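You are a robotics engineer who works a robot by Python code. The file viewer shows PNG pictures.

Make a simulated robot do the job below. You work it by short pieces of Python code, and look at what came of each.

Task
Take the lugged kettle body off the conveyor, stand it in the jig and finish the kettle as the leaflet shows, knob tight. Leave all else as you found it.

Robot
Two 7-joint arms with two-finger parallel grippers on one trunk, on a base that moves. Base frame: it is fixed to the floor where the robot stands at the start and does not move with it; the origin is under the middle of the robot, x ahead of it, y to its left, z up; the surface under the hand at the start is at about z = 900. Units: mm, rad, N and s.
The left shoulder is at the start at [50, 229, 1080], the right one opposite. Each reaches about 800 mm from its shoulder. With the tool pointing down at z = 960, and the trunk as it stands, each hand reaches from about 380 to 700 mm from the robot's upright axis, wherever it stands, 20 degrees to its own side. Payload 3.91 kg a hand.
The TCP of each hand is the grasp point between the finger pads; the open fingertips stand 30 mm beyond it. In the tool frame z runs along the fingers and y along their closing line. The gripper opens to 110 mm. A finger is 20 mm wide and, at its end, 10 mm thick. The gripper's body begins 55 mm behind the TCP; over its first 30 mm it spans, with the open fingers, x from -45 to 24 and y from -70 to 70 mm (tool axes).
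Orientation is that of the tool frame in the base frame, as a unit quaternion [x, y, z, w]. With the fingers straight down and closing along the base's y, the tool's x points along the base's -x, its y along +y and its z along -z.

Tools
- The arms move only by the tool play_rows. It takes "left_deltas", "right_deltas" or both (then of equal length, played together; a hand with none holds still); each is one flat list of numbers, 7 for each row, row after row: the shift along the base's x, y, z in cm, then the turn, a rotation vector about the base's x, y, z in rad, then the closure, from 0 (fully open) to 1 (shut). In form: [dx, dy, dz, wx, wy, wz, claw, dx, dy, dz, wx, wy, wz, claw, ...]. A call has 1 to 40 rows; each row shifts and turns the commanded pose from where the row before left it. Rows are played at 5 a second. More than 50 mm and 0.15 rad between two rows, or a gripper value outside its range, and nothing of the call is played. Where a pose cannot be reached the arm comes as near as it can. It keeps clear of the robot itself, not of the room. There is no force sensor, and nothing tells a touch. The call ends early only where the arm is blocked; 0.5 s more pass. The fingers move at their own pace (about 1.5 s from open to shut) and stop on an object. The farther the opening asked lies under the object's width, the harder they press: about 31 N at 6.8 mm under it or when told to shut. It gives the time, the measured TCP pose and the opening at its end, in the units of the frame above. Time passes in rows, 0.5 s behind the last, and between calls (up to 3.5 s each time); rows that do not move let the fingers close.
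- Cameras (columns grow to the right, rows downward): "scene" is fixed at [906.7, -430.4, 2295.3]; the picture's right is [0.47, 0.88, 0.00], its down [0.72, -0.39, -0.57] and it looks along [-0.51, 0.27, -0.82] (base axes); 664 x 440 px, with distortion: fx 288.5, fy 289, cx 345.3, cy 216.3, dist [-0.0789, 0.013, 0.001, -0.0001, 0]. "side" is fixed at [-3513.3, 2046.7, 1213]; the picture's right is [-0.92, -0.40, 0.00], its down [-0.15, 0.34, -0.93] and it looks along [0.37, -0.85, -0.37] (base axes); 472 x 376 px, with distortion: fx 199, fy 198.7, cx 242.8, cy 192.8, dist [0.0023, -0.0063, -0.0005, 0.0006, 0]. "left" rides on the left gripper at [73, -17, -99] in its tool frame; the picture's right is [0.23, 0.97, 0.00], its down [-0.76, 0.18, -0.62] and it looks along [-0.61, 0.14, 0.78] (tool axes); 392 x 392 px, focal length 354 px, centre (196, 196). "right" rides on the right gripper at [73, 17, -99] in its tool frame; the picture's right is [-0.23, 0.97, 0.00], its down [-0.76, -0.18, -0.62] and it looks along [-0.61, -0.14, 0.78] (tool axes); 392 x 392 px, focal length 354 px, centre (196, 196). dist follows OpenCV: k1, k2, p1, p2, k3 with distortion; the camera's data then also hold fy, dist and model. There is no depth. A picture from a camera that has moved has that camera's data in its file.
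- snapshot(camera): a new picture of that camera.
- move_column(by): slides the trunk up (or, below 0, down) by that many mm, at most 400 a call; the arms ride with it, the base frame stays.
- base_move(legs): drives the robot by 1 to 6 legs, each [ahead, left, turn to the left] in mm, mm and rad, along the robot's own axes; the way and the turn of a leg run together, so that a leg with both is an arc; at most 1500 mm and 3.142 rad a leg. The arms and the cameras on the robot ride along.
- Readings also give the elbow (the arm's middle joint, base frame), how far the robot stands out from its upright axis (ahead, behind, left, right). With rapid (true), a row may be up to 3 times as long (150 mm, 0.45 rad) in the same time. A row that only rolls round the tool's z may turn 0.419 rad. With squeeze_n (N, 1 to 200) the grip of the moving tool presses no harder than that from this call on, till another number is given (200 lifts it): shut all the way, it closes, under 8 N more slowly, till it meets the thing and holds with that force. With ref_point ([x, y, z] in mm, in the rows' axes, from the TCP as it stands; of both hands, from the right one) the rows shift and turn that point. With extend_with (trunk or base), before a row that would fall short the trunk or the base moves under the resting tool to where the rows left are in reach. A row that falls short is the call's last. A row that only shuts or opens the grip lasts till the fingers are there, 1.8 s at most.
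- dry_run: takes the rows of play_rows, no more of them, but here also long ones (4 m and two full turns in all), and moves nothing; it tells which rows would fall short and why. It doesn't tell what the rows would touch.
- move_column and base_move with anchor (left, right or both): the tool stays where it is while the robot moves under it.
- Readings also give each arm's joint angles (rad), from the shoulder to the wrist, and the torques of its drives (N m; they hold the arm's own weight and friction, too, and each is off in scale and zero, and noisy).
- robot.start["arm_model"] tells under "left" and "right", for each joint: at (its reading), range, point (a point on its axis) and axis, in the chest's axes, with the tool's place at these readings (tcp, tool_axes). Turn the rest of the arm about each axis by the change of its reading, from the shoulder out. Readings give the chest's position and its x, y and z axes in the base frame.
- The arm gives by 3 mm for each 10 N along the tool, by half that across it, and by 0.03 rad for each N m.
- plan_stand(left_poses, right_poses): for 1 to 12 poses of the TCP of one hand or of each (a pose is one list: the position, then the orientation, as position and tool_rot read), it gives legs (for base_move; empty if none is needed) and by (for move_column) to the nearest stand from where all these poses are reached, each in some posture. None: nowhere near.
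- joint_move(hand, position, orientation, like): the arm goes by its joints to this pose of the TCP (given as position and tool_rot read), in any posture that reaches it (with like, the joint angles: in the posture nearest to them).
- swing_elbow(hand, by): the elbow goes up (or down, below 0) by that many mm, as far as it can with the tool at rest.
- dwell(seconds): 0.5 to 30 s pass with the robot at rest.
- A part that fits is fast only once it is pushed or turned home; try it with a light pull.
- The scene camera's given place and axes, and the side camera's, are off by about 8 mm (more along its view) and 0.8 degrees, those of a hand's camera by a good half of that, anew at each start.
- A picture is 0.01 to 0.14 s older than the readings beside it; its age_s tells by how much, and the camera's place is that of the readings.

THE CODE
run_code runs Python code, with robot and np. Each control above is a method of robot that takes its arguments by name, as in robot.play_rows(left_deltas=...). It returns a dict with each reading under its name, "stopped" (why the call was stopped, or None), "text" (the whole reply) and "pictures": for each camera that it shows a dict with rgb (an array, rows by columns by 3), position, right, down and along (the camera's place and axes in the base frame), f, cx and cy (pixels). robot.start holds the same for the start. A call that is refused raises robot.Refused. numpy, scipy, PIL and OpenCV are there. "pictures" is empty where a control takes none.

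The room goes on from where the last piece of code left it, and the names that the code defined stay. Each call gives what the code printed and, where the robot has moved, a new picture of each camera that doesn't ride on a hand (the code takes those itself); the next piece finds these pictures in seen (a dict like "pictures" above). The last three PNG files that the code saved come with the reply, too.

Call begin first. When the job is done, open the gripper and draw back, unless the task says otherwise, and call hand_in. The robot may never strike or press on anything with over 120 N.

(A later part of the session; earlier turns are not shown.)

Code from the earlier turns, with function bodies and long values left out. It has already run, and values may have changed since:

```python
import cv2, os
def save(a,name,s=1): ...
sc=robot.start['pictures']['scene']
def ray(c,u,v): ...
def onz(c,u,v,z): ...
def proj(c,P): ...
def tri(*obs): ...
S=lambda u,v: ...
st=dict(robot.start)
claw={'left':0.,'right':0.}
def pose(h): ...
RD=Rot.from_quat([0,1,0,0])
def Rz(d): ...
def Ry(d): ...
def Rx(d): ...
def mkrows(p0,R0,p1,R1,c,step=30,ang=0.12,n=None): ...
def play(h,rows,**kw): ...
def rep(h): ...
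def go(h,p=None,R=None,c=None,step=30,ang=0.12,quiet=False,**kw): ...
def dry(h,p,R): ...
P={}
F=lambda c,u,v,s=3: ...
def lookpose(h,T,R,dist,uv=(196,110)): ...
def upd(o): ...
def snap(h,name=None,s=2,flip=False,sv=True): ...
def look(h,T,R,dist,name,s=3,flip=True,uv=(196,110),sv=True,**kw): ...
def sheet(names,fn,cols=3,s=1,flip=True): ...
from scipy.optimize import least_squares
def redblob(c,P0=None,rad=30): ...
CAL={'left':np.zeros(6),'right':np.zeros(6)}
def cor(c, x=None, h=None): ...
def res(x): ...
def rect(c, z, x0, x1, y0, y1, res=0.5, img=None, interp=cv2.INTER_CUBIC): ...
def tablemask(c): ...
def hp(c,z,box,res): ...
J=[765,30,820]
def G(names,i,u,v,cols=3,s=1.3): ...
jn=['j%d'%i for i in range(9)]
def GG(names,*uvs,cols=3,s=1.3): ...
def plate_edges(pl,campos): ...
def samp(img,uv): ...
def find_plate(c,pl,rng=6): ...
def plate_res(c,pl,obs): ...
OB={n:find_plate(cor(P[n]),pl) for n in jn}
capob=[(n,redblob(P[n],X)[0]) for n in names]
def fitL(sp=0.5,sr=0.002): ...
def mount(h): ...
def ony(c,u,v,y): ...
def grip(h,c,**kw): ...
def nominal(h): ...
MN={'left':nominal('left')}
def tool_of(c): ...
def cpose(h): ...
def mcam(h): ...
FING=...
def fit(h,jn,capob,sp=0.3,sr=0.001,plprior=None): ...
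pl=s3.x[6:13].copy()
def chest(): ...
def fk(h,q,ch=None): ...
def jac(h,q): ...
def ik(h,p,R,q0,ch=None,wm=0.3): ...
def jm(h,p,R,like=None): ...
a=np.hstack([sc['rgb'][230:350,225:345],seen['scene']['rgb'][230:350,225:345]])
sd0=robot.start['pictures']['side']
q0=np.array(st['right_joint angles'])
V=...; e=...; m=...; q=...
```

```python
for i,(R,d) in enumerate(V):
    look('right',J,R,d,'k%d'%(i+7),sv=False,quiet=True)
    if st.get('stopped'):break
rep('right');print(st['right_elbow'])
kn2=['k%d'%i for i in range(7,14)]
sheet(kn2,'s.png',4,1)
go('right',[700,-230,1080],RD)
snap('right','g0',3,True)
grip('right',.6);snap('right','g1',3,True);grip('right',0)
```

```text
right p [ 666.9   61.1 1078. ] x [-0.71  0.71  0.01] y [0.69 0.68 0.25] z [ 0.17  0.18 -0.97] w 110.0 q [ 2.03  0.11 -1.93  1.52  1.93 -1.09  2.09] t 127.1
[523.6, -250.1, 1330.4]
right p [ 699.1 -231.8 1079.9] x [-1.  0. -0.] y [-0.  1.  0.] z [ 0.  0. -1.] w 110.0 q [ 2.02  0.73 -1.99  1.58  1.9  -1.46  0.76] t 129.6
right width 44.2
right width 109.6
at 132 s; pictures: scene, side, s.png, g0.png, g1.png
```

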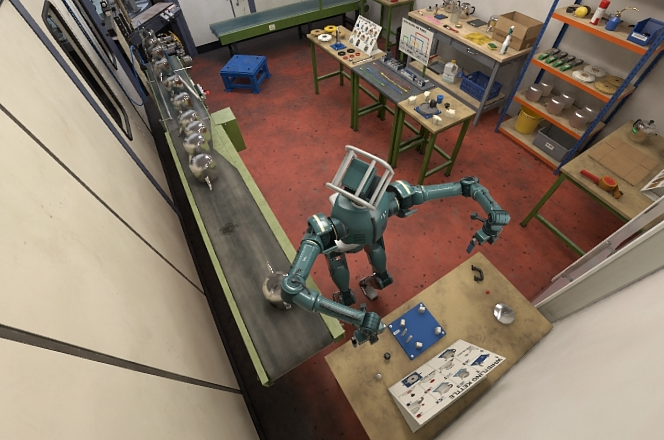

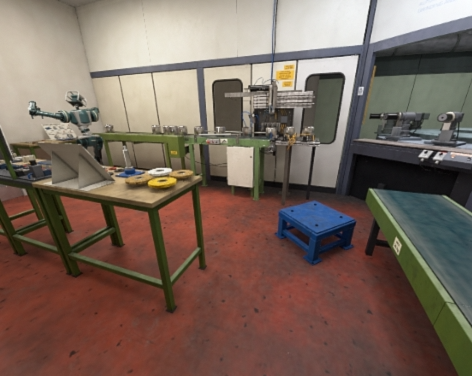

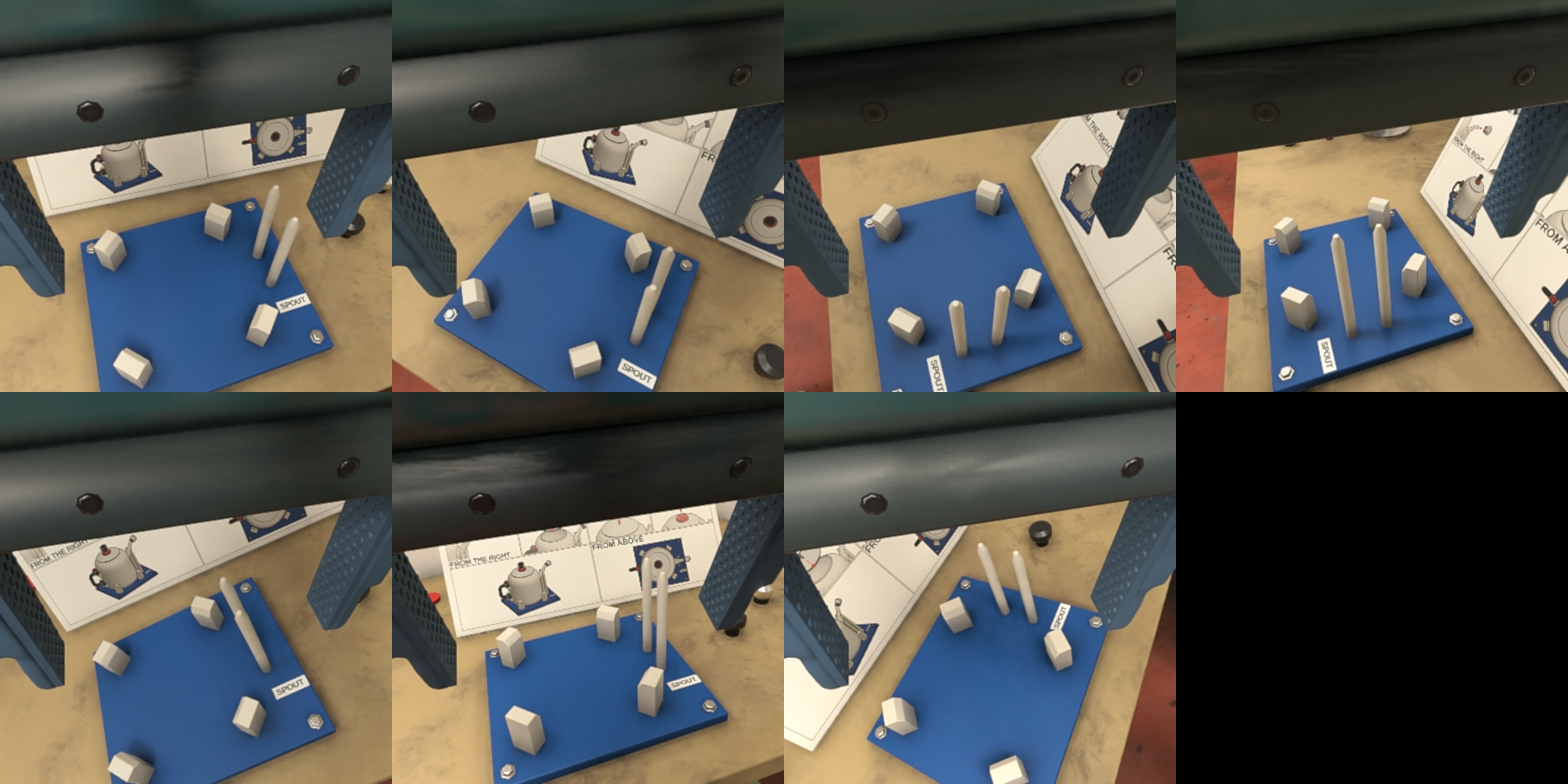

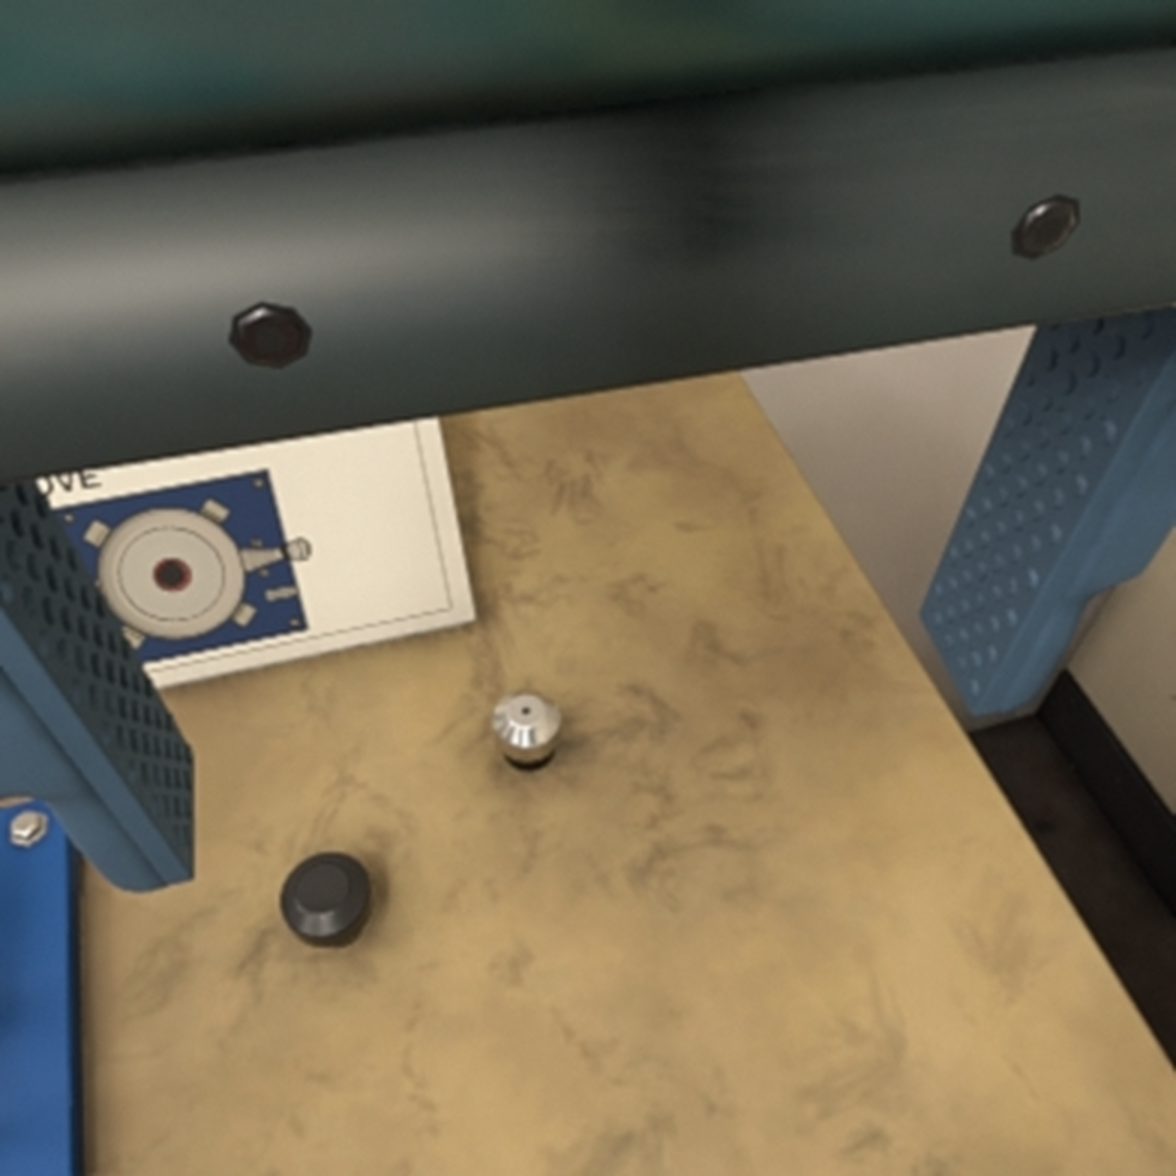

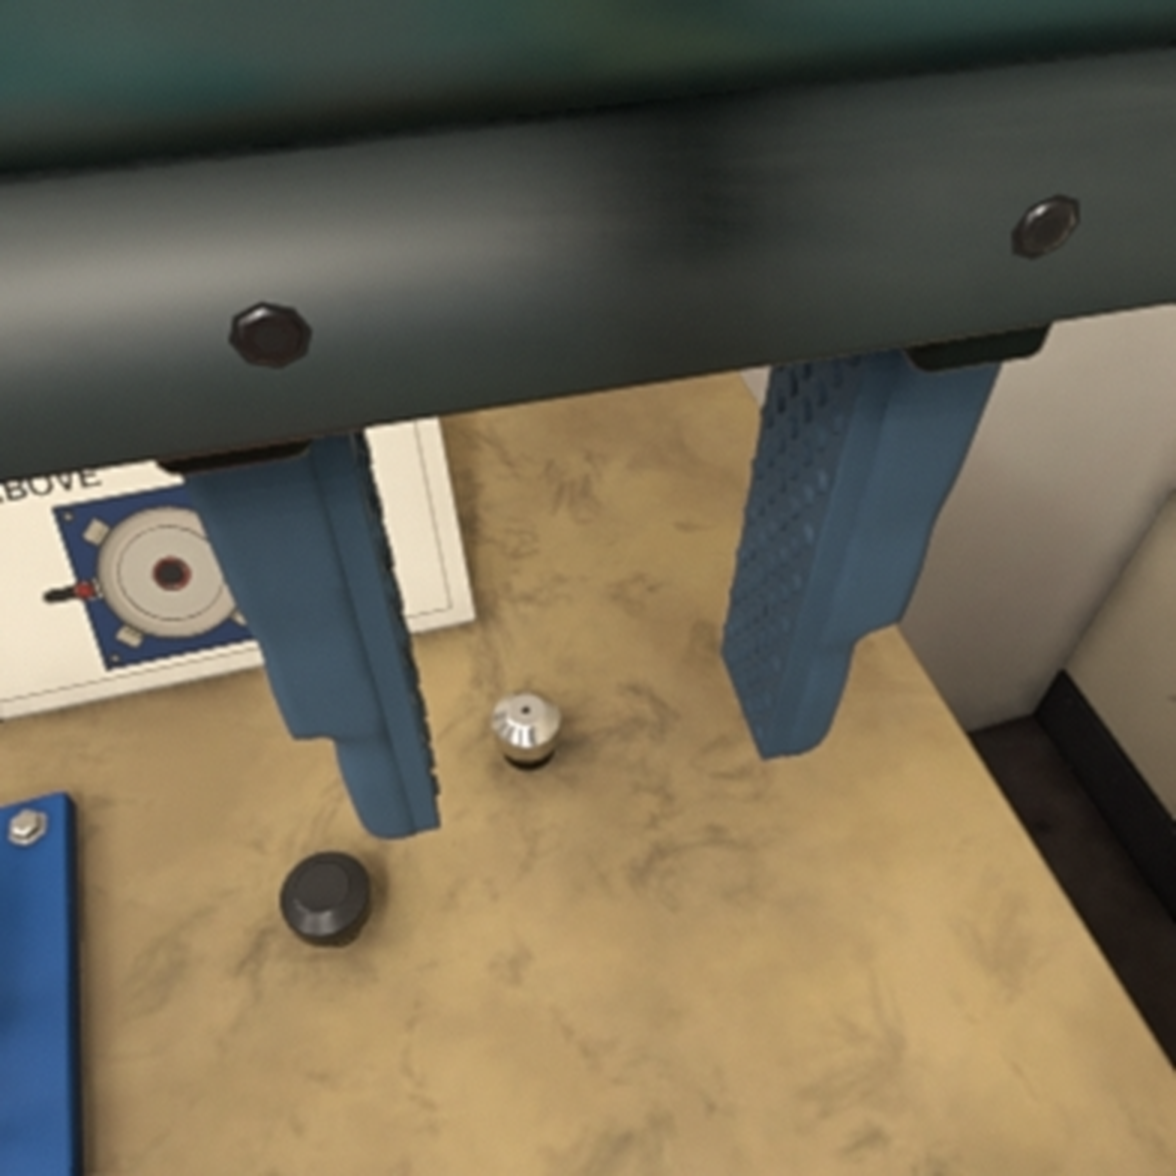

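```python
MN['right']=nominal('right');print(MN['right'])
FING['right']=[(194,748,-1,54.9),(194,879,1,54.9),(919,612,-1,-54.9),(974,714,1,-54.9),(721,654,-1,-22.1),(763,759,1,-22.1),(440,827,1,22.1)]
kall=['k0','k3','k4']+kn2
pl0=pl.copy()
for it in range(2):
    OB.update({n:find_plate(cor(P[n]),pl0,8-2*it) for n in kall});print([len(OB[n]) for n in kall])
    kk=[n for n in kall if len(OB[n])>5]
    s4=fit('right',kk,[],plprior=pl0 if it else None);CAL['right']=s4.x[:6].copy()
ims=[rect(cor(P[n]),829.7,630,860,-100,160,0.4) for n in ('j0','j2','j5','k7','k9','k11')]
save(np.vstack([np.hstack(ims[:3]),np.hstack(ims[3:])]),'s.png')
```

```text
(array([ 73.44,  16.58, -99.49]), array([[-0.23, -0.76, -0.61],
       [ 0.97, -0.18, -0.14],
       [-0.  , -0.62,  0.78]]))
[22, 47, 39, 49, 55, 64, 72, 56, 63, 50]
cal [ 1.4  -0.87 -6.43] [-0.05 -0.25 -0.01] sd [0.28 0.59 1.2 ] [0.09 0.08 0.11]
pl [743.76  32.54   0.08  94.77 109.81 829.8    9.17] 4.392182847656031 [0.3  0.27 0.   0.33 0.37 0.94 0.64]
cap [767.6 478.2 826. ] [10. 10. 10.] fg [ 9.8   1.08 30.14]
nz rms [0.17 0.1  0.18] [0.03 0.08 0.01] cost 82.86415288108941 604
[[0.3, -1.3], [0.0, 0.1], [0.4, 0.3], [0.2, -0.0], [0.2, 1.5], [0.2, 0.1], [-0.1, 0.1]]
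[23, 51, 42, 54, 58, 67, 71, 58, 63, 51]
cal [ 1.35 -1.08 -5.95] [-0.04 -0.23 -0.01] sd [0.26 0.49 0.58] [0.07 0.06 0.08]
pl [743.69  32.63   0.08  94.66 109.71 829.62   9.35] 4.404214875661185 [0.22 0.2  0.   0.13 0.15 0.29 0.27]
cap [767.6 478.2 826. ] [10. 10. 10.] fg [ 9.79  1.02 30.44]
nz rms [0.18 0.11 0.21] [0.04 0.08 0.01] cost 28.970647136285827 632
[[0.3, -1.3], [0.1, 0.1], [0.3, 0.4], [0.1, 0.0], [0.2, 1.5], [0.3, 0.1], [-0.2, 0.1]]
at 132 s; pictures: s.png
```

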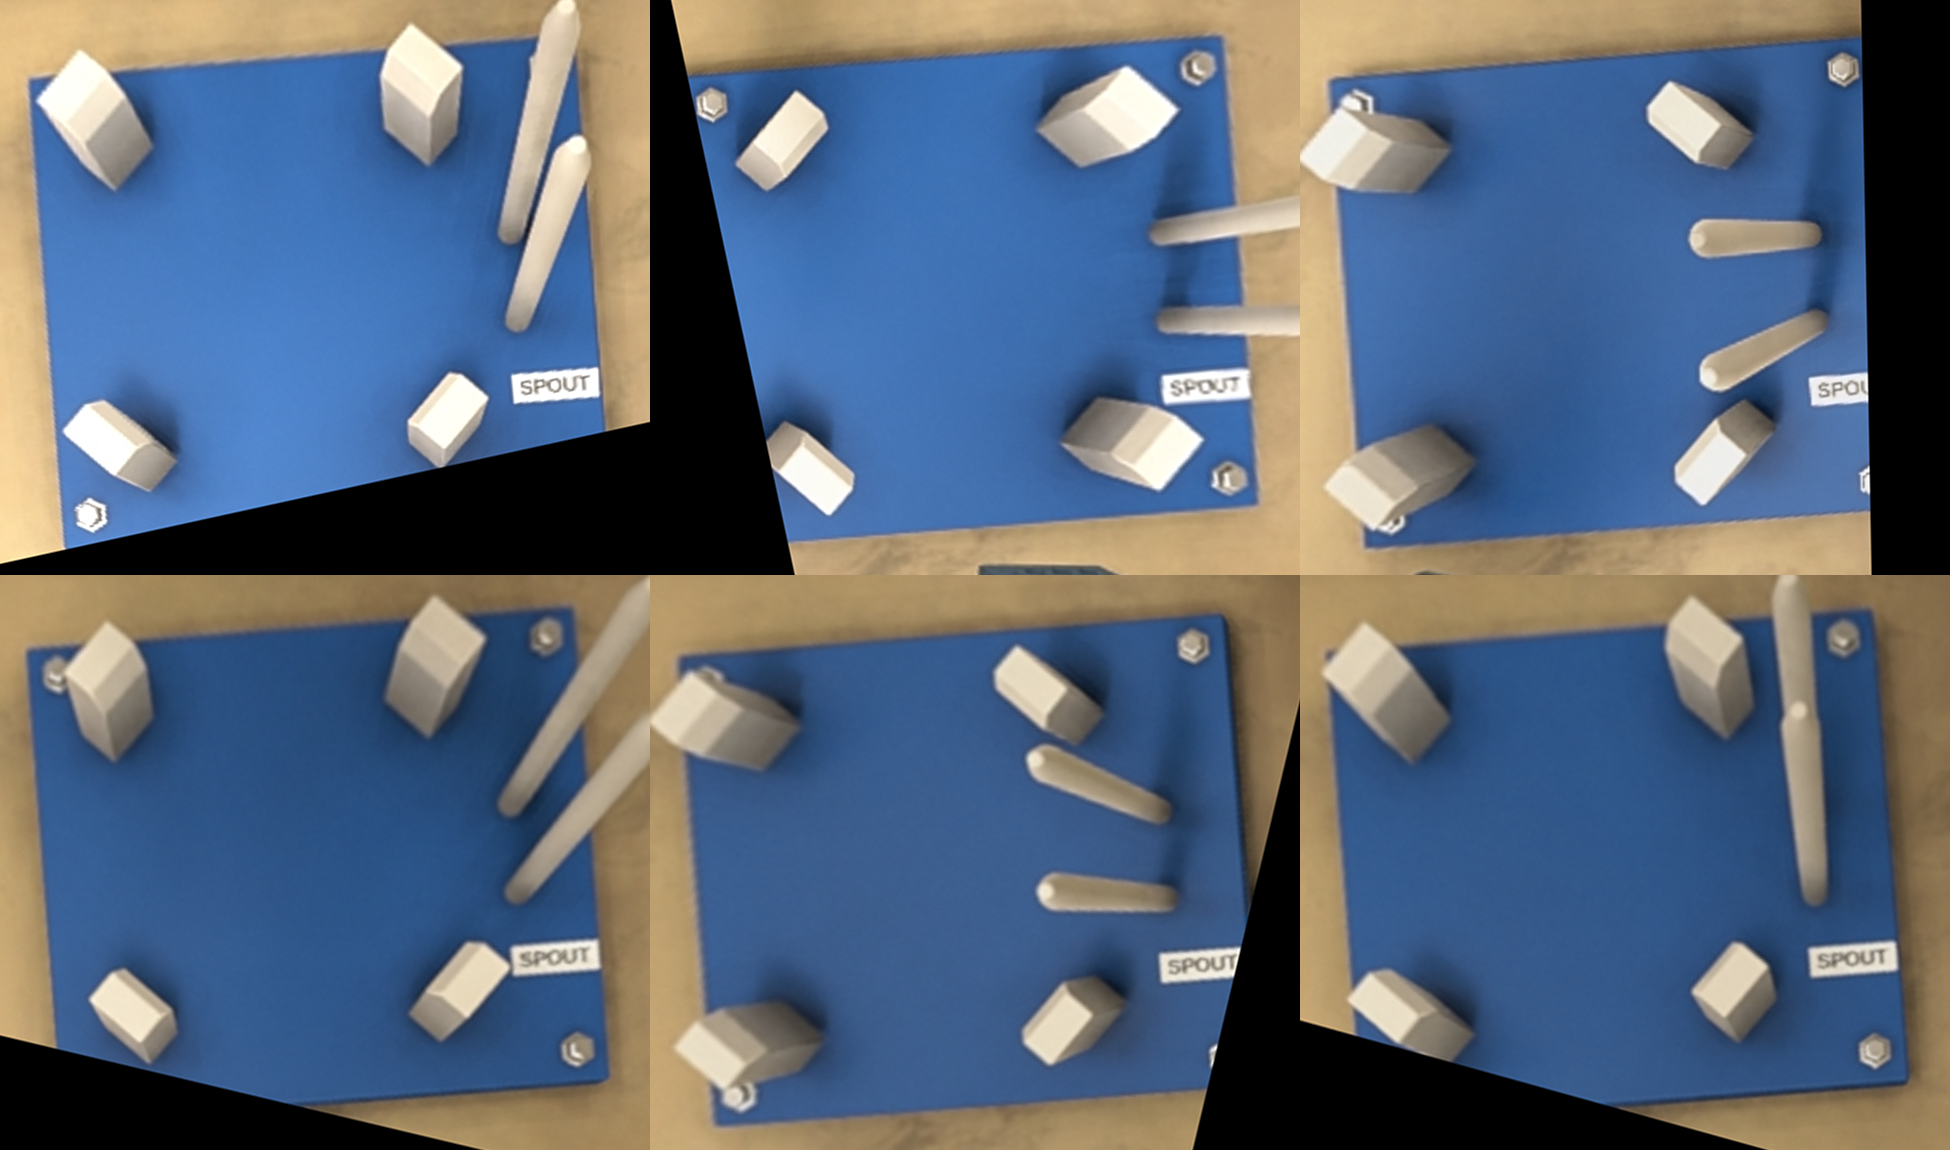

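```python
JC=np.array([742.4,47.6,829.7]);JY=4.4
upd(robot.move_column(by=65))
go('right',[660,-380,1260],RD)
o=upd(robot.base_move(legs=[[-260,0,0]]));print(st['robot x, y, heading'],st['right_elbow'],st['chest position']);rep('right')
K0=[320,-478,1010]
V=[(RD,340),(Rz(-50)*RD,340),(Rz(-90)*RD,340),(Rz(60)*RD,340),(Rz(-90)*Ry(-25)*RD,340),(Rz(-140)*RD,340)]
q=np.array(st['right_joint angles'])
for i,(R,d) in enumerate(V):
    p=lookpose('right',K0,R,d);q,e,m=ik('right',p,R,q);print(p,q,round(e,1),round(m,2),fk('right',q)[2][3])
```

```text
right p [ 659.5 -380.6 1261.6] x [-1.    0.   -0.01] y [-0.  1.  0.] z [ 0.01  0.   -1.  ] w 109.6 q [ 2.26  1.01 -1.96  1.47  1.91 -1.81  0.43] t 135.1
[-61.0, 0.4, -0.007] [127.2, -479.8, 1371.6] [-62.2, 1.4, 1263.0]
right p [ 400.4 -379.7 1261.9] x [-1.  0.  0.] y [0. 1. 0.] z [-0.  0. -1.] w 109.6 q [ 2.26  1.01 -1.96  1.47  1.91 -1.82  0.43] t 137.5
[ 252.18 -463.13 1218.82] [ 0.33  2.09 -0.24  1.92  2.08 -1.53  0.18] 0.0 0.47 [ -46.3  -498.94 1411.22]
[ 287.8  -416.49 1218.82] [ 0.04  2.09  0.08  1.91  2.1  -1.51  1.2 ] 0.0 0.48 [  -1.74 -496.78 1418.1 ]
[ 334.87 -410.18 1218.82] [-0.26  2.11  0.34  1.76  2.09 -1.51  1.9 ] 0.0 0.45 [  45.39 -490.75 1417.64]
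[ 273.21 -529.3  1218.82] [ 0.2   2.08 -0.23  1.66  2.07 -1.53 -1.08] 0.0 0.48 [ -26.1  -500.67 1411.1 ]
[ 334.87 -328.28 1170.6 ] [-0.63  2.32  0.67  2.02  1.78 -1.57  2.45] 0.0 0.25 [ 127.93 -447.38 1431.13]
[ 381.51 -445.8  1218.82] [-0.44  2.21  0.37  1.5   2.15 -1.48  2.59] 0.0 0.36 [  82.7  -473.81 1426.5 ]
at 137 s; pictures: scene, side
```

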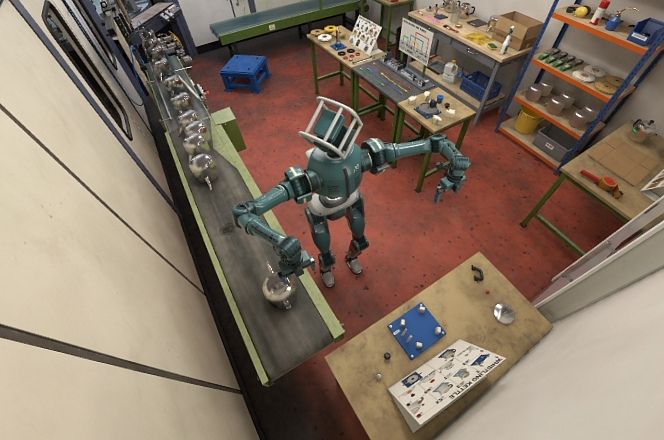

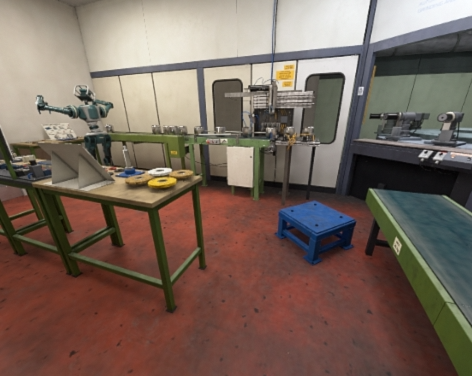

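```python
K0=[345,-478,1010]
V=[(RD,340),(Rz(-45)*RD,340),(Rz(-90)*RD,340),(Rz(-90)*Ry(-20)*RD,340),(Rz(-140)*RD,340),(Rz(60)*RD,340)]
for i,(R,d) in enumerate(V):
    if i==5: go('right',[380,-470,1220],Rz(-40)*RD)
    look('right',K0,R,d,'b%d'%i,sv=False);print(st['right_elbow'])
    if st.get('stopped'):break
bn=['b%d'%i for i in range(6)]
sheet(bn,'s.png',3,1.5)
```

```text
right p [ 277.4 -465.7 1218.8] x [-1.  0.  0.] y [0. 1. 0.] z [-0.  0. -1.] w 109.6 q [ 2.35  1.52 -1.9   1.83  1.74 -1.99  0.34] t 139.8
[17.5, -538.9, 1282.6]
right p [ 306.8 -417.6 1219.8] x [-0.7   0.71 -0.  ] y [ 0.71  0.7  -0.01] z [-0. -0. -1.] w 109.6 q [ 2.37  1.37 -1.99  1.84  1.81 -1.89  1.26] t 142.0
[43.6, -529.4, 1308.7]
right p [ 360.1 -408.8 1217.5] x [-0.  1.  0.] y [ 1. -0.  0.] z [ 0.  0. -1.] w 109.6 q [ 2.3   1.21 -2.03  1.67  1.84 -1.77  1.99] t 144.4
[82.7, -513.4, 1340.6]
right p [ 360.7 -345.  1183.6] x [-0.    0.94 -0.34] y [ 1.  0. -0.] z [-0.   -0.34 -0.94] w 109.6 q [ 2.25  0.98 -2.1   1.89  1.68 -1.77  2.33] t 145.9
[136.0, -477.4, 1371.4]
right p [ 406.2 -446.9 1219. ] x [ 0.77  0.64 -0.  ] y [ 0.64 -0.77 -0.  ] z [-0. -0. -1.] w 109.6 q [ 2.23  1.09 -2.06  1.38  1.84 -1.74  2.69] t 148.4
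[114.4, -492.2, 1354.2]
right p [ 379.6 -467.8 1220.2] x [-0.76  0.64  0.  ] y [0.64 0.76 0.  ] z [ 0.    0.01 -1.  ] w 109.6 q [ 2.24  1.2  -2.    1.44  1.78 -1.8   0.91] t 152.2
right p [ 299.  -530.1 1219.7] x [-0.5  -0.87  0.  ] y [-0.87  0.5  -0.01] z [ 0.   -0.01 -1.  ] w 109.6 q [ 2.31  1.48 -1.89  1.58  1.64 -1.98 -0.95] t 155.6
[23.2, -537.5, 1287.1]
at 156 s; pictures: scene, side, s.png
```

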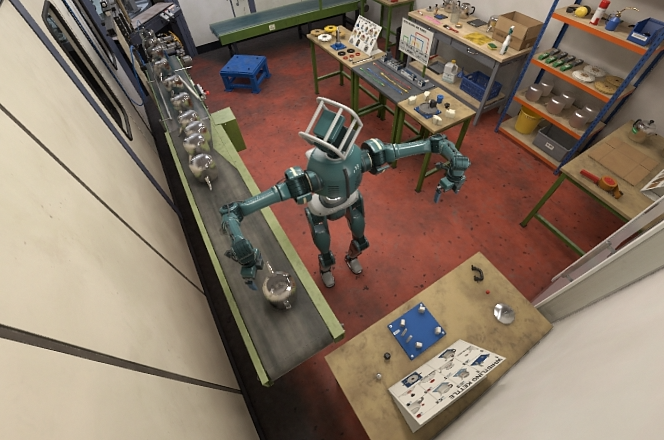

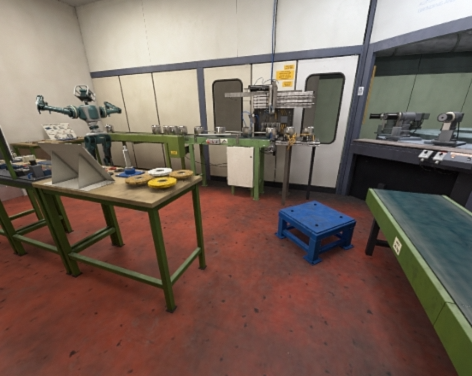

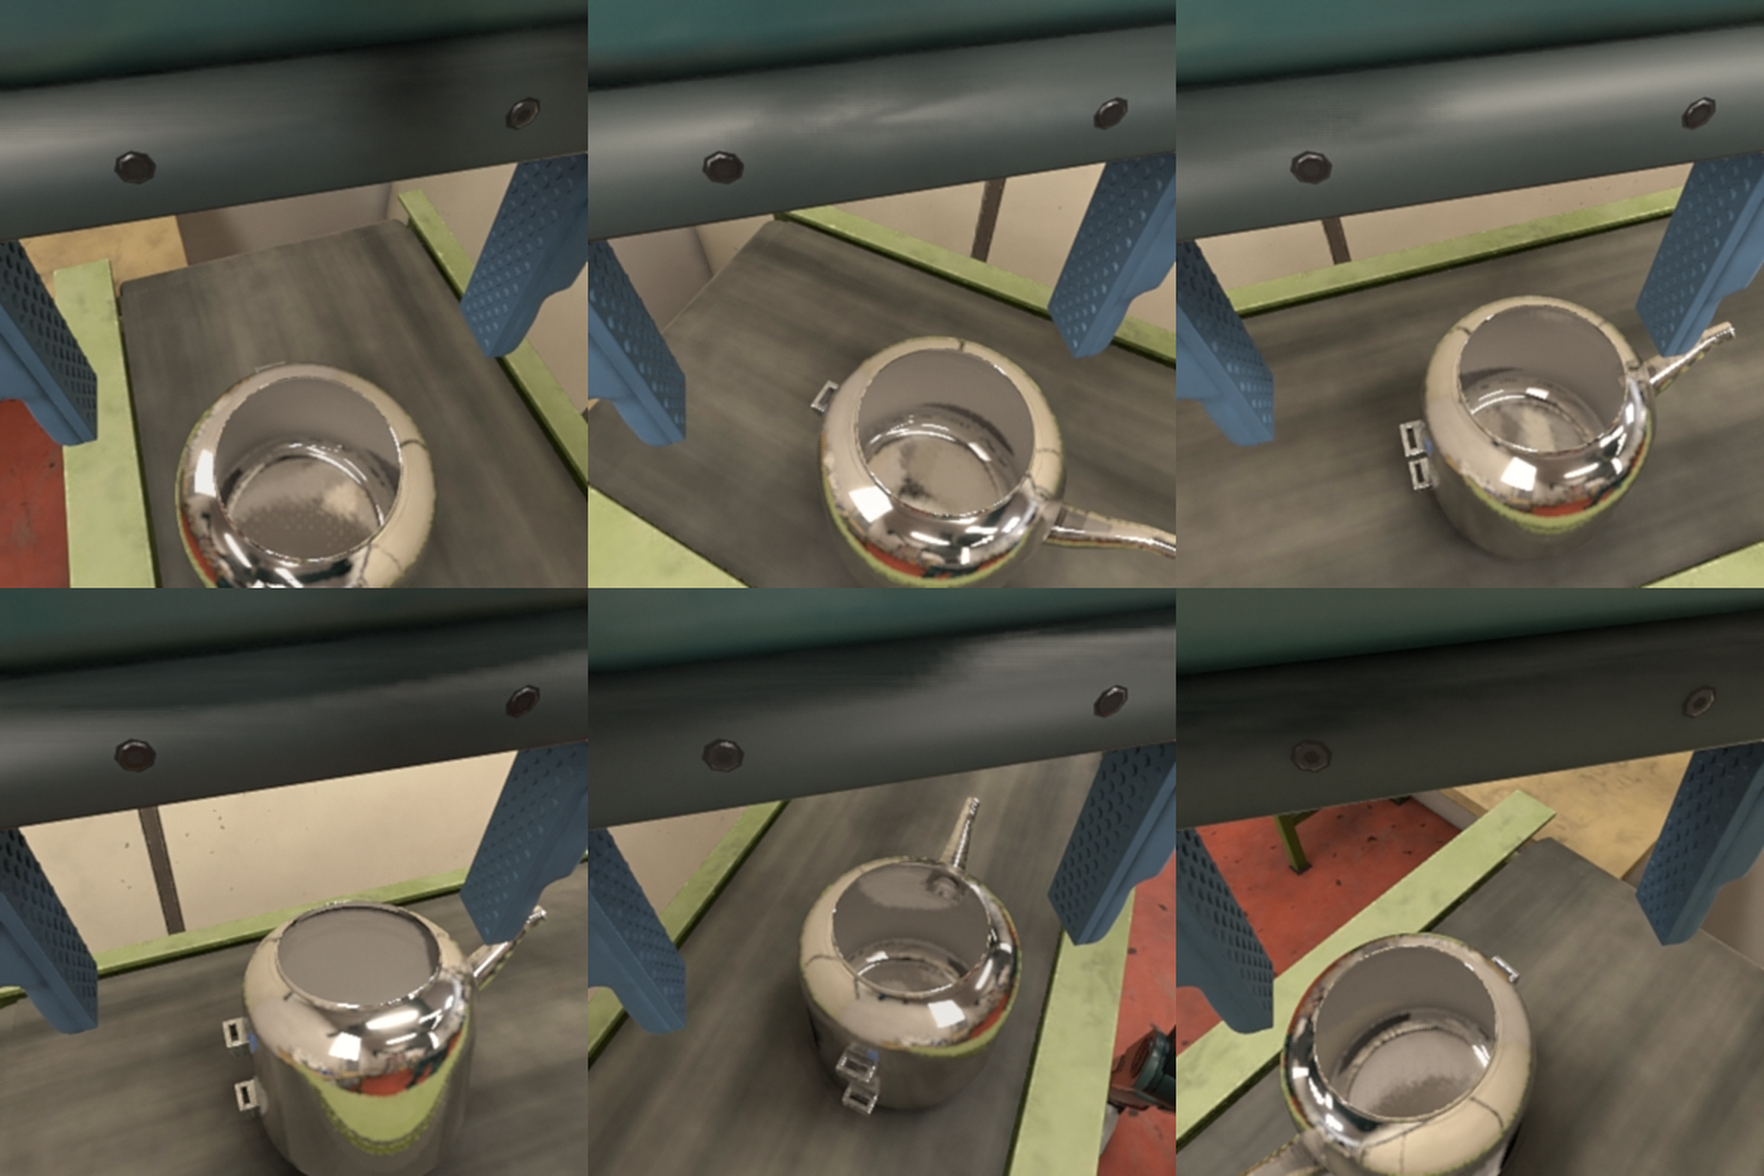

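```python
g=lambda *a:GG(bn,*a,s=1.5)
rim=g((215,465),(305,377),(401,462),(315,560),(859,420),(943,350),(1034,432),(950,516),(1461,372),(1540,307),(1626,380),(1548,452),(276,950),(355,905),(441,962),(360,1008),(833,925),(910,863),(991,930),(915,993),(1315,1035),(1405,945),(1496,1030),(1400,1118))
def circ_res(x,obs):
    r_=[]
    for c,u,v in obs:
        Q=onz(c,u,v,x[2]);r_.append(np.hypot(Q[0]-x[0],Q[1]-x[1])-x[3])
    return np.array(r_)
s_=least_squares(circ_res,[340,-478,1040,50],args=(rim,));print(s_.x,s_.fun)
print('spout tip',tri(*g((1731,329),(543,912),(974,800))))
print('lug up',tri(*g((824,398),(1412,438),(234,1032),(857,1062),(1506,968))))
print('lug low',tri(*g((1419,472),(246,1095),(860,1099))))
print('belt corner',tri(*g((403,222),(775,222))),tri(*g((122,284),(1543,838))))
save(P['b3']['rgb'][::-1,::-1][180:,120:],'s.png',5)
save(P['b2']['rgb'][::-1,::-1][180:,120:],'s2.png',5)
```

```text
[ 302.07 -478.43 1047.41   48.69] [ 0.35  0.28  0.43  0.62 -1.39  0.66  0.26 -0.85 -0.8   0.8  -0.04 -1.44  0.42 -1.72  1.   -0.21  0.01 -0.78  0.61  0.38 -0.14  1.55  0.37 -0.38]
spout tip (array([ 173.25, -484.25, 1041.86]), array([0.81, 0.82, 0.88]))
lug up (array([ 383.8 , -475.31, 1004.78]), array([1.8 , 0.5 , 0.95, 1.6 , 2.43]))
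lug low (array([ 383.98, -475.55,  942.07]), array([1.41, 0.95, 1.38]))
belt corner (array([ 611.26, -676.06,  885.96]), array([1.02, 1.02])) (array([ 578.16, -355.65,  900.21]), array([0.95, 0.95]))
at 156 s; pictures: s.png, s2.png
```

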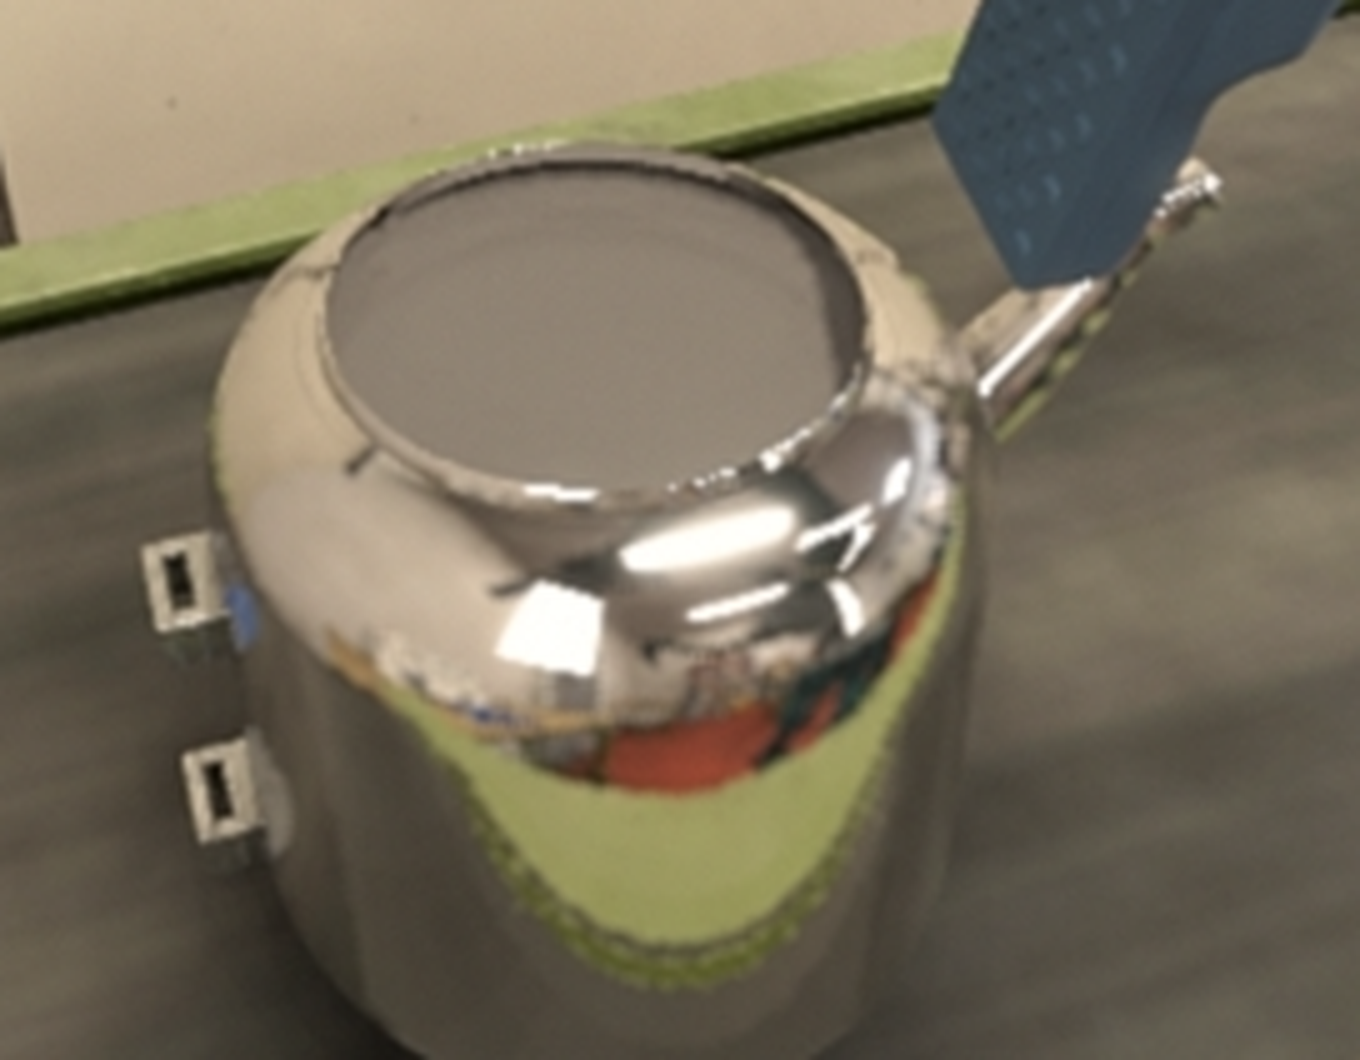

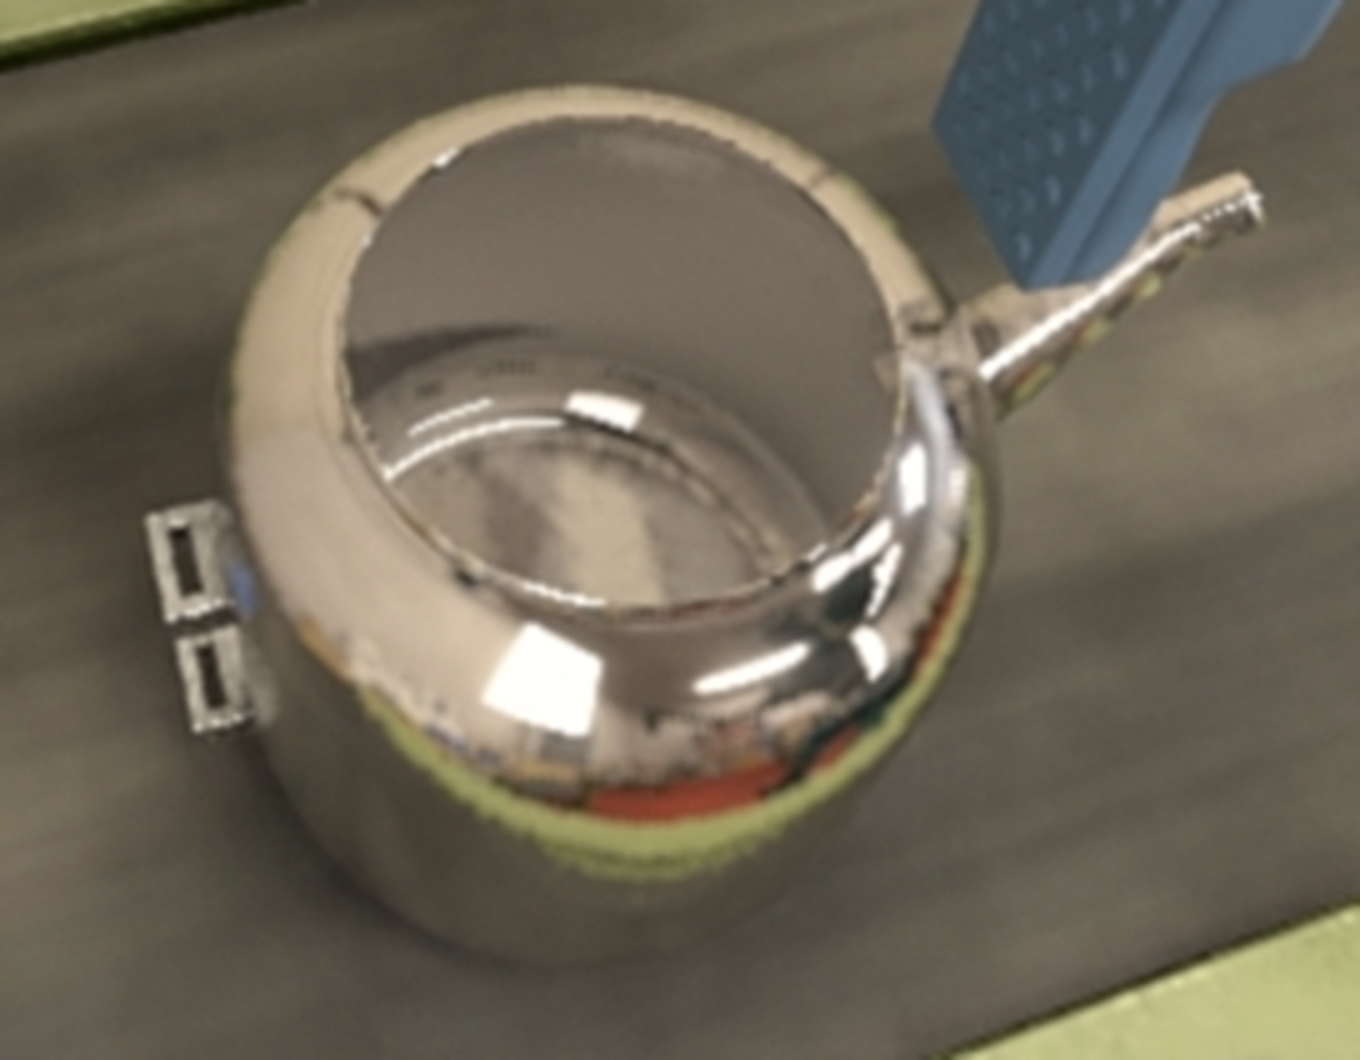

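```python
def onx(c,u,v,x):
    p,d=ray(c,u,v);return p+d*(x-p[0])/d[0]
m=cor(mcam('left'))
for uv in ((742,860),(800,872),(825,858),(840,820),(855,772),(899,770),(932,690),(945,660),(1012,517)):
    Q=onx(*F(m,*uv),9.7);print(uv,'thick',round(-Q[1]-22.2,1),'z',round(Q[2],1))
def force(h,tau0,tau=None):
    tau=np.array(st[h+'_joint torques']) if tau is None else tau
    Jm=jac(h,st[h+'_joint angles'])[:3]
    w=1/np.array([.4,.4,.2,.3,.06,.06,.04])
    return -np.linalg.lstsq(Jm.T*w[:,None],(tau-tau0)*w,rcond=None)[0]
def tq(h,n=4):
    a=[]
    for i in range(n):
        upd(robot.snapshot(camera=h));a.append(st[h+'_joint torques'])
    return np.mean(a,0)
a=[tq('right',1) for i in range(5)];print(np.array(a),st['t'])
```

```text
(742, 860) thick 0.6 z 29.5
(800, 872) thick 8.1 z 29.6
(825, 858) thick 10.4 z 24.3
(840, 820) thick 10.4 z 14.0
(855, 772) thick 10.0 z 2.8
(899, 770) thick 14.3 z 0.7
(932, 690) thick 14.0 z -14.6
(945, 660) thick 14.0 z -19.6
(1012, 517) thick 14.2 z -38.9
[[ 6.04 -8.73  5.37 -0.45  0.06 -0.05 -0.02]
 [ 6.04 -8.73  5.37 -0.45  0.06 -0.05 -0.02]
 [ 6.04 -8.73  5.37 -0.45  0.06 -0.05 -0.02]
 [ 6.04 -8.73  5.37 -0.45  0.06 -0.05 -0.02]
 [ 6.04 -8.73  5.37 -0.45  0.06 -0.05 -0.02]] 156.1
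at 156 s; pictures: none, as the robot has not moved
```

```python
for h,sg in(('left',-1),('right',1)):
    p=np.array([73,17.*sg,-99]);a=np.array([0,0,-5])-p;a/=np.linalg.norm(a);r_=np.cross([0,0,-1.],a);r_/=np.linalg.norm(r_)
    if r_[1]<0:r_=-r_
    MN[h]=(p,np.stack([r_,np.cross(a,r_),a],1));print(np.round(MN[h][1],4).tolist())
s3=fit('left',jn,capob);CAL['left']=s3.x[:6].copy()
s4=fit('right',kk,[],plprior=pl0);CAL['right']=s4.x[:6].copy()
CMD={}
def sync(h):
    p,R=cpose(h);p2,R2=pose(h);CMD[h]=[.7*p+.3*p2,R]
def mv(h,p=None,R=None,c=None,step=30,ang=0.12,n=None,hold=0,**kw):
    # moves the commanded pose, kept here
    p0,R0=CMD[h]
    p=p0 if p is None else np.array(p,float);R=R0 if R is None else R
    if c is not None: claw[h]=c
    o=play(h,mkrows(p0,R0,p,R,claw[h],step,ang,n)+[[0,0,0,0,0,0,claw[h]]]*hold,**kw)
    if o.get('stopped') or 'out of reach' in o['text']:
        sync(h);raise RuntimeError('move cut short')
    CMD[h]=[p,R];return o
def rel(h,d,**kw): return mv(h,CMD[h][0]+np.array(d,float),**kw)
def err(h,pr=True,tag=''):
    p,R=cpose(h);e=p-CMD[h][0];w=np.degrees((R*CMD[h][1].inv()).as_rotvec())
    if pr:print(tag,h,'at',p,'err',e,'deg',w,'w',st[h+'_width'],'tq',st[h+'_joint torques'])
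    return e,w
sync('right');sync('left')
KC=np.array([302.1,-478.4,1047.5]);R1=Rz(-87.6)*RD
mv('right',[340,-478,1200],Rz(-15)*RD,c=0.5)
mv('right',KC+[0,0,130],R1);err('right')
mv('right',KC+[0,0,55],R1,step=20,hold=1);err('right');rep('right');print(st['right_elbow'])
c=snap('right','b6',3,True)
def over(c,pts,fn,s=3,crop=None,col=(0,255,0),flip=True):
    a=cv2.resize(c['rgb'],None,fx=s,fy=s,interpolation=cv2.INTER_CUBIC).copy()
    uv=proj(cor(c),np.array(pts,float))
    for u,v in uv: cv2.circle(a,(int(round((u+.5)*s-.5)),int(round((v+.5)*s-.5))),1,col,-1)
    if flip:a=a[::-1,::-1]
    if crop:a=a[crop[1]*s:crop[3]*s,crop[0]*s:crop[2]*s]
    if fn:save(a,fn)
    return a
def circle(C,r,n=48,R=None):
    t=np.linspace(0,2*np.pi,n,endpoint=False);Q=np.stack([r*np.cos(t),r*np.sin(t),0*t],1)
    if R is not None:Q=R.apply(Q)
    return np.array(C)+Q
over(c,circle(KC,48.6),'b6.png');
```

```text
[[0.2268, -0.7615, -0.6072], [0.9739, 0.1773, 0.1414], [0.0, -0.6234, 0.7819]]
[[-0.2268, -0.7615, -0.6072], [0.9739, -0.1773, -0.1414], [0.0, -0.6234, 0.7819]]
cal [-0.5   1.99  0.7 ] [-0.2  -0.02  0.7 ] sd [0.26 0.49 0.87] [0.09 0.07 0.11]
pl [743.58  32.7    0.08  94.61 109.58 829.45   9.51] 4.406749127462469 [0.23 0.21 0.   0.29 0.33 0.75 0.65]
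cap [767.55 478.41 824.93] [0.36 0.27 0.83] fg [ 9.47  0.69 29.75]
nz rms [0.16 0.26 0.16] [0.04 0.03 0.02] cost 36.99110326730418 647
[[0.2, -0.8], [0.4, -0.5], [-0.0, 0.1], [0.7, 0.0], [-0.1, 1.1], [-0.2, 0.2], [-0.1, 0.2]]
cal [ 0.66 -1.1  -6.07] [-0.04 -0.16 -0.  ] sd [0.26 0.48 0.6 ] [0.07 0.07 0.08]
pl [743.67  32.53   0.08  94.68 109.74 829.61   9.42] 4.436558783831613 [0.22 0.21 0.   0.13 0.15 0.28 0.25]
cap [767.6 478.2 826. ] [10. 10. 10.] fg [ 9.74  0.86 30.34]
nz rms [0.17 0.1  0.19] [0.03 0.08 0.01] cost 27.363140536683673 632
[[0.2, -1.4], [0.1, 0.1], [0.1, 0.3], [-0.1, -0.0], [0.2, 1.4], [0.4, 0.0], [-0.5, 0.2]]
 right at [ 301.94 -476.97 1176.45] err [-0.16  1.43 -1.05] deg [0.19 0.02 0.23] w 54.9 tq [5.99, -7.24, 5.76, -0.38, 0.02, -0.08, -0.02]
 right at [ 303.6  -476.25 1103.49] err [1.5  2.15 0.99] deg [-0.01 -0.11  0.34] w 54.9 tq [5.67, -5.75, 5.85, -0.68, 0.13, -0.01, -0.08]
right p [ 302.3 -476.8 1104. ] x [-0.05  1.   -0.  ] y [1.   0.05 0.  ] z [ 0. -0. -1.] w 54.9 q [ 2.08  1.55 -1.98  1.83  1.6  -1.66  1.8 ] t 163.0
[9.1, -539.8, 1267.0]
at 163 s; pictures: scene, side, b6.png
```

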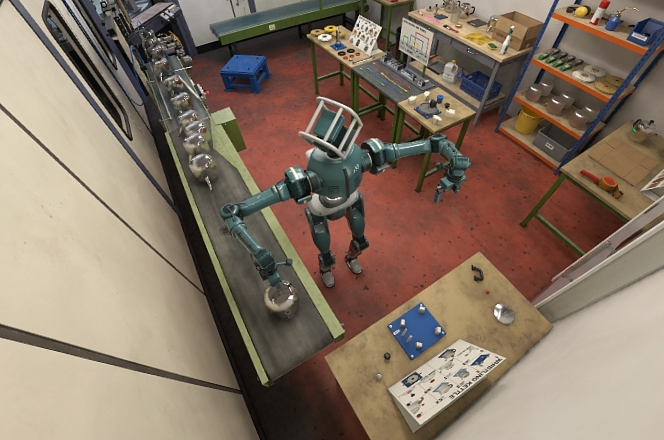

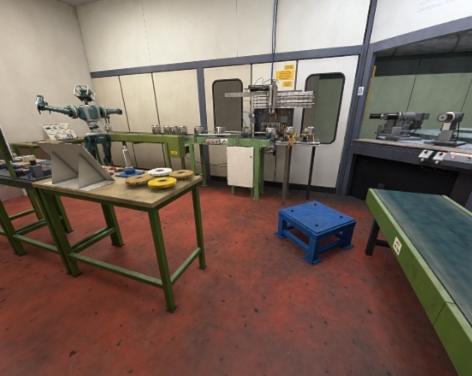

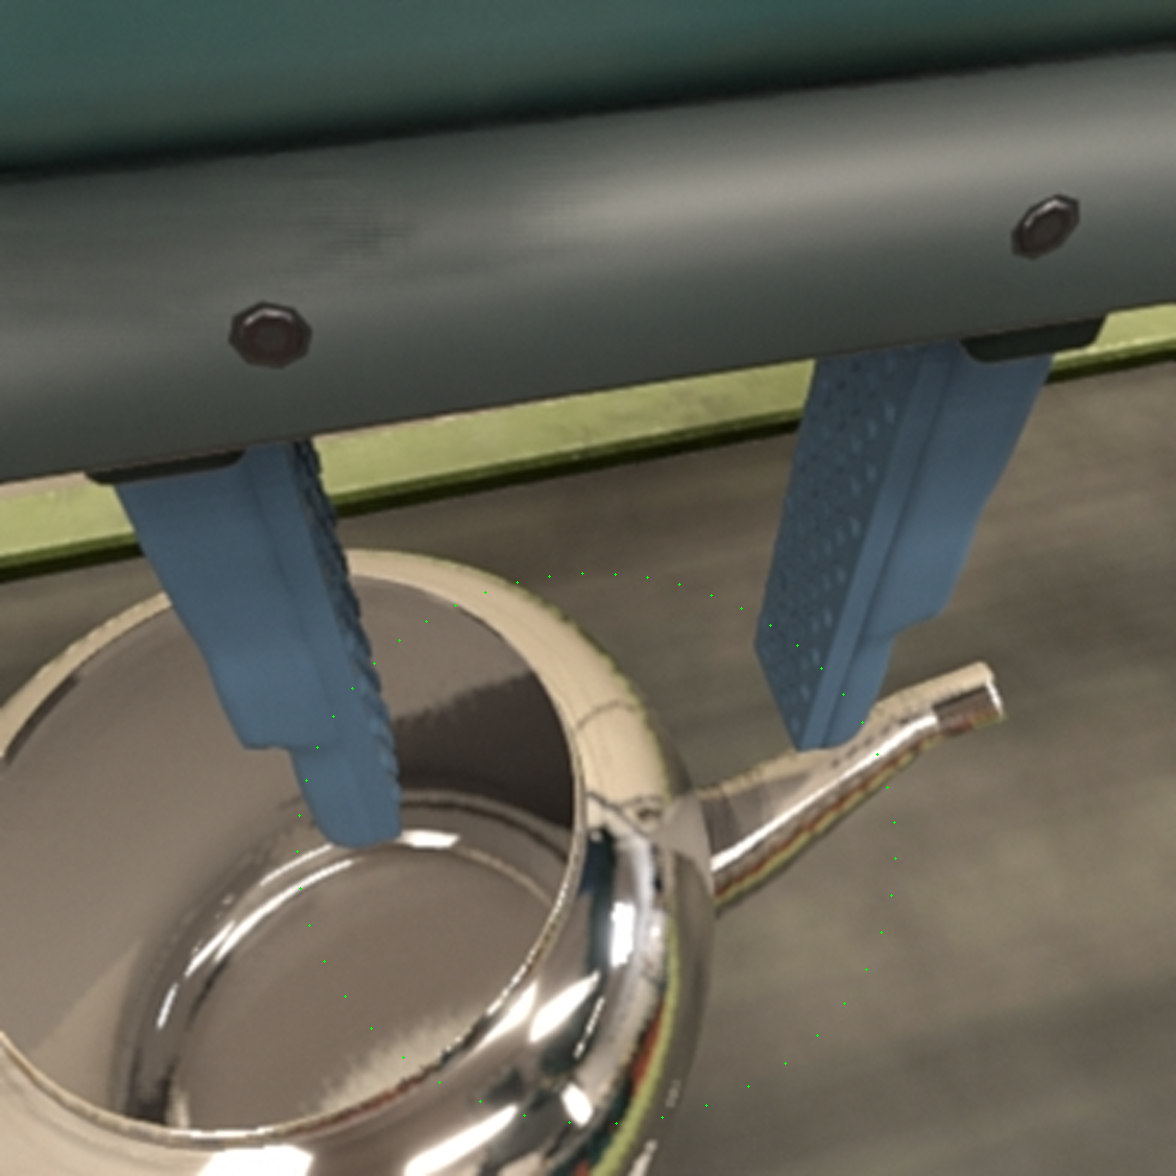

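```python
def rimfit(c,uvs,z=1047.5,r=48.6,s=3):
    ob=[F(cor(c),u,v,s) for u,v in uvs]
    s_=least_squares(lambda x:circ_res([x[0],x[1],z,r],ob),onz(*ob[0],z)[:2]*.5+onz(*ob[len(ob)//2],z)[:2]*.5);return s_.x,s_.fun
print(rimfit(c,[(360,577),(480,620),(577,800),(520,970),(230,1132),(10,1045)]))
s1_=seen['scene']['rgb']
c2=snap('right','b7',2,True);print(st['t'])
print(np.abs(c2['rgb'].astype(float)-c['rgb']).mean())
save(np.hstack([sc['rgb'][20:400,130:350],s1_[20:400,130:350]]),'s.png',3.5)
```

```text
(array([ 353.3, -486.9]), array([ 0.36,  0.2 ,  0.18, -0.04,  0.16,  0.51]))
163.0
7.328333246563932
at 163 s; pictures: b7.png, s.png
```

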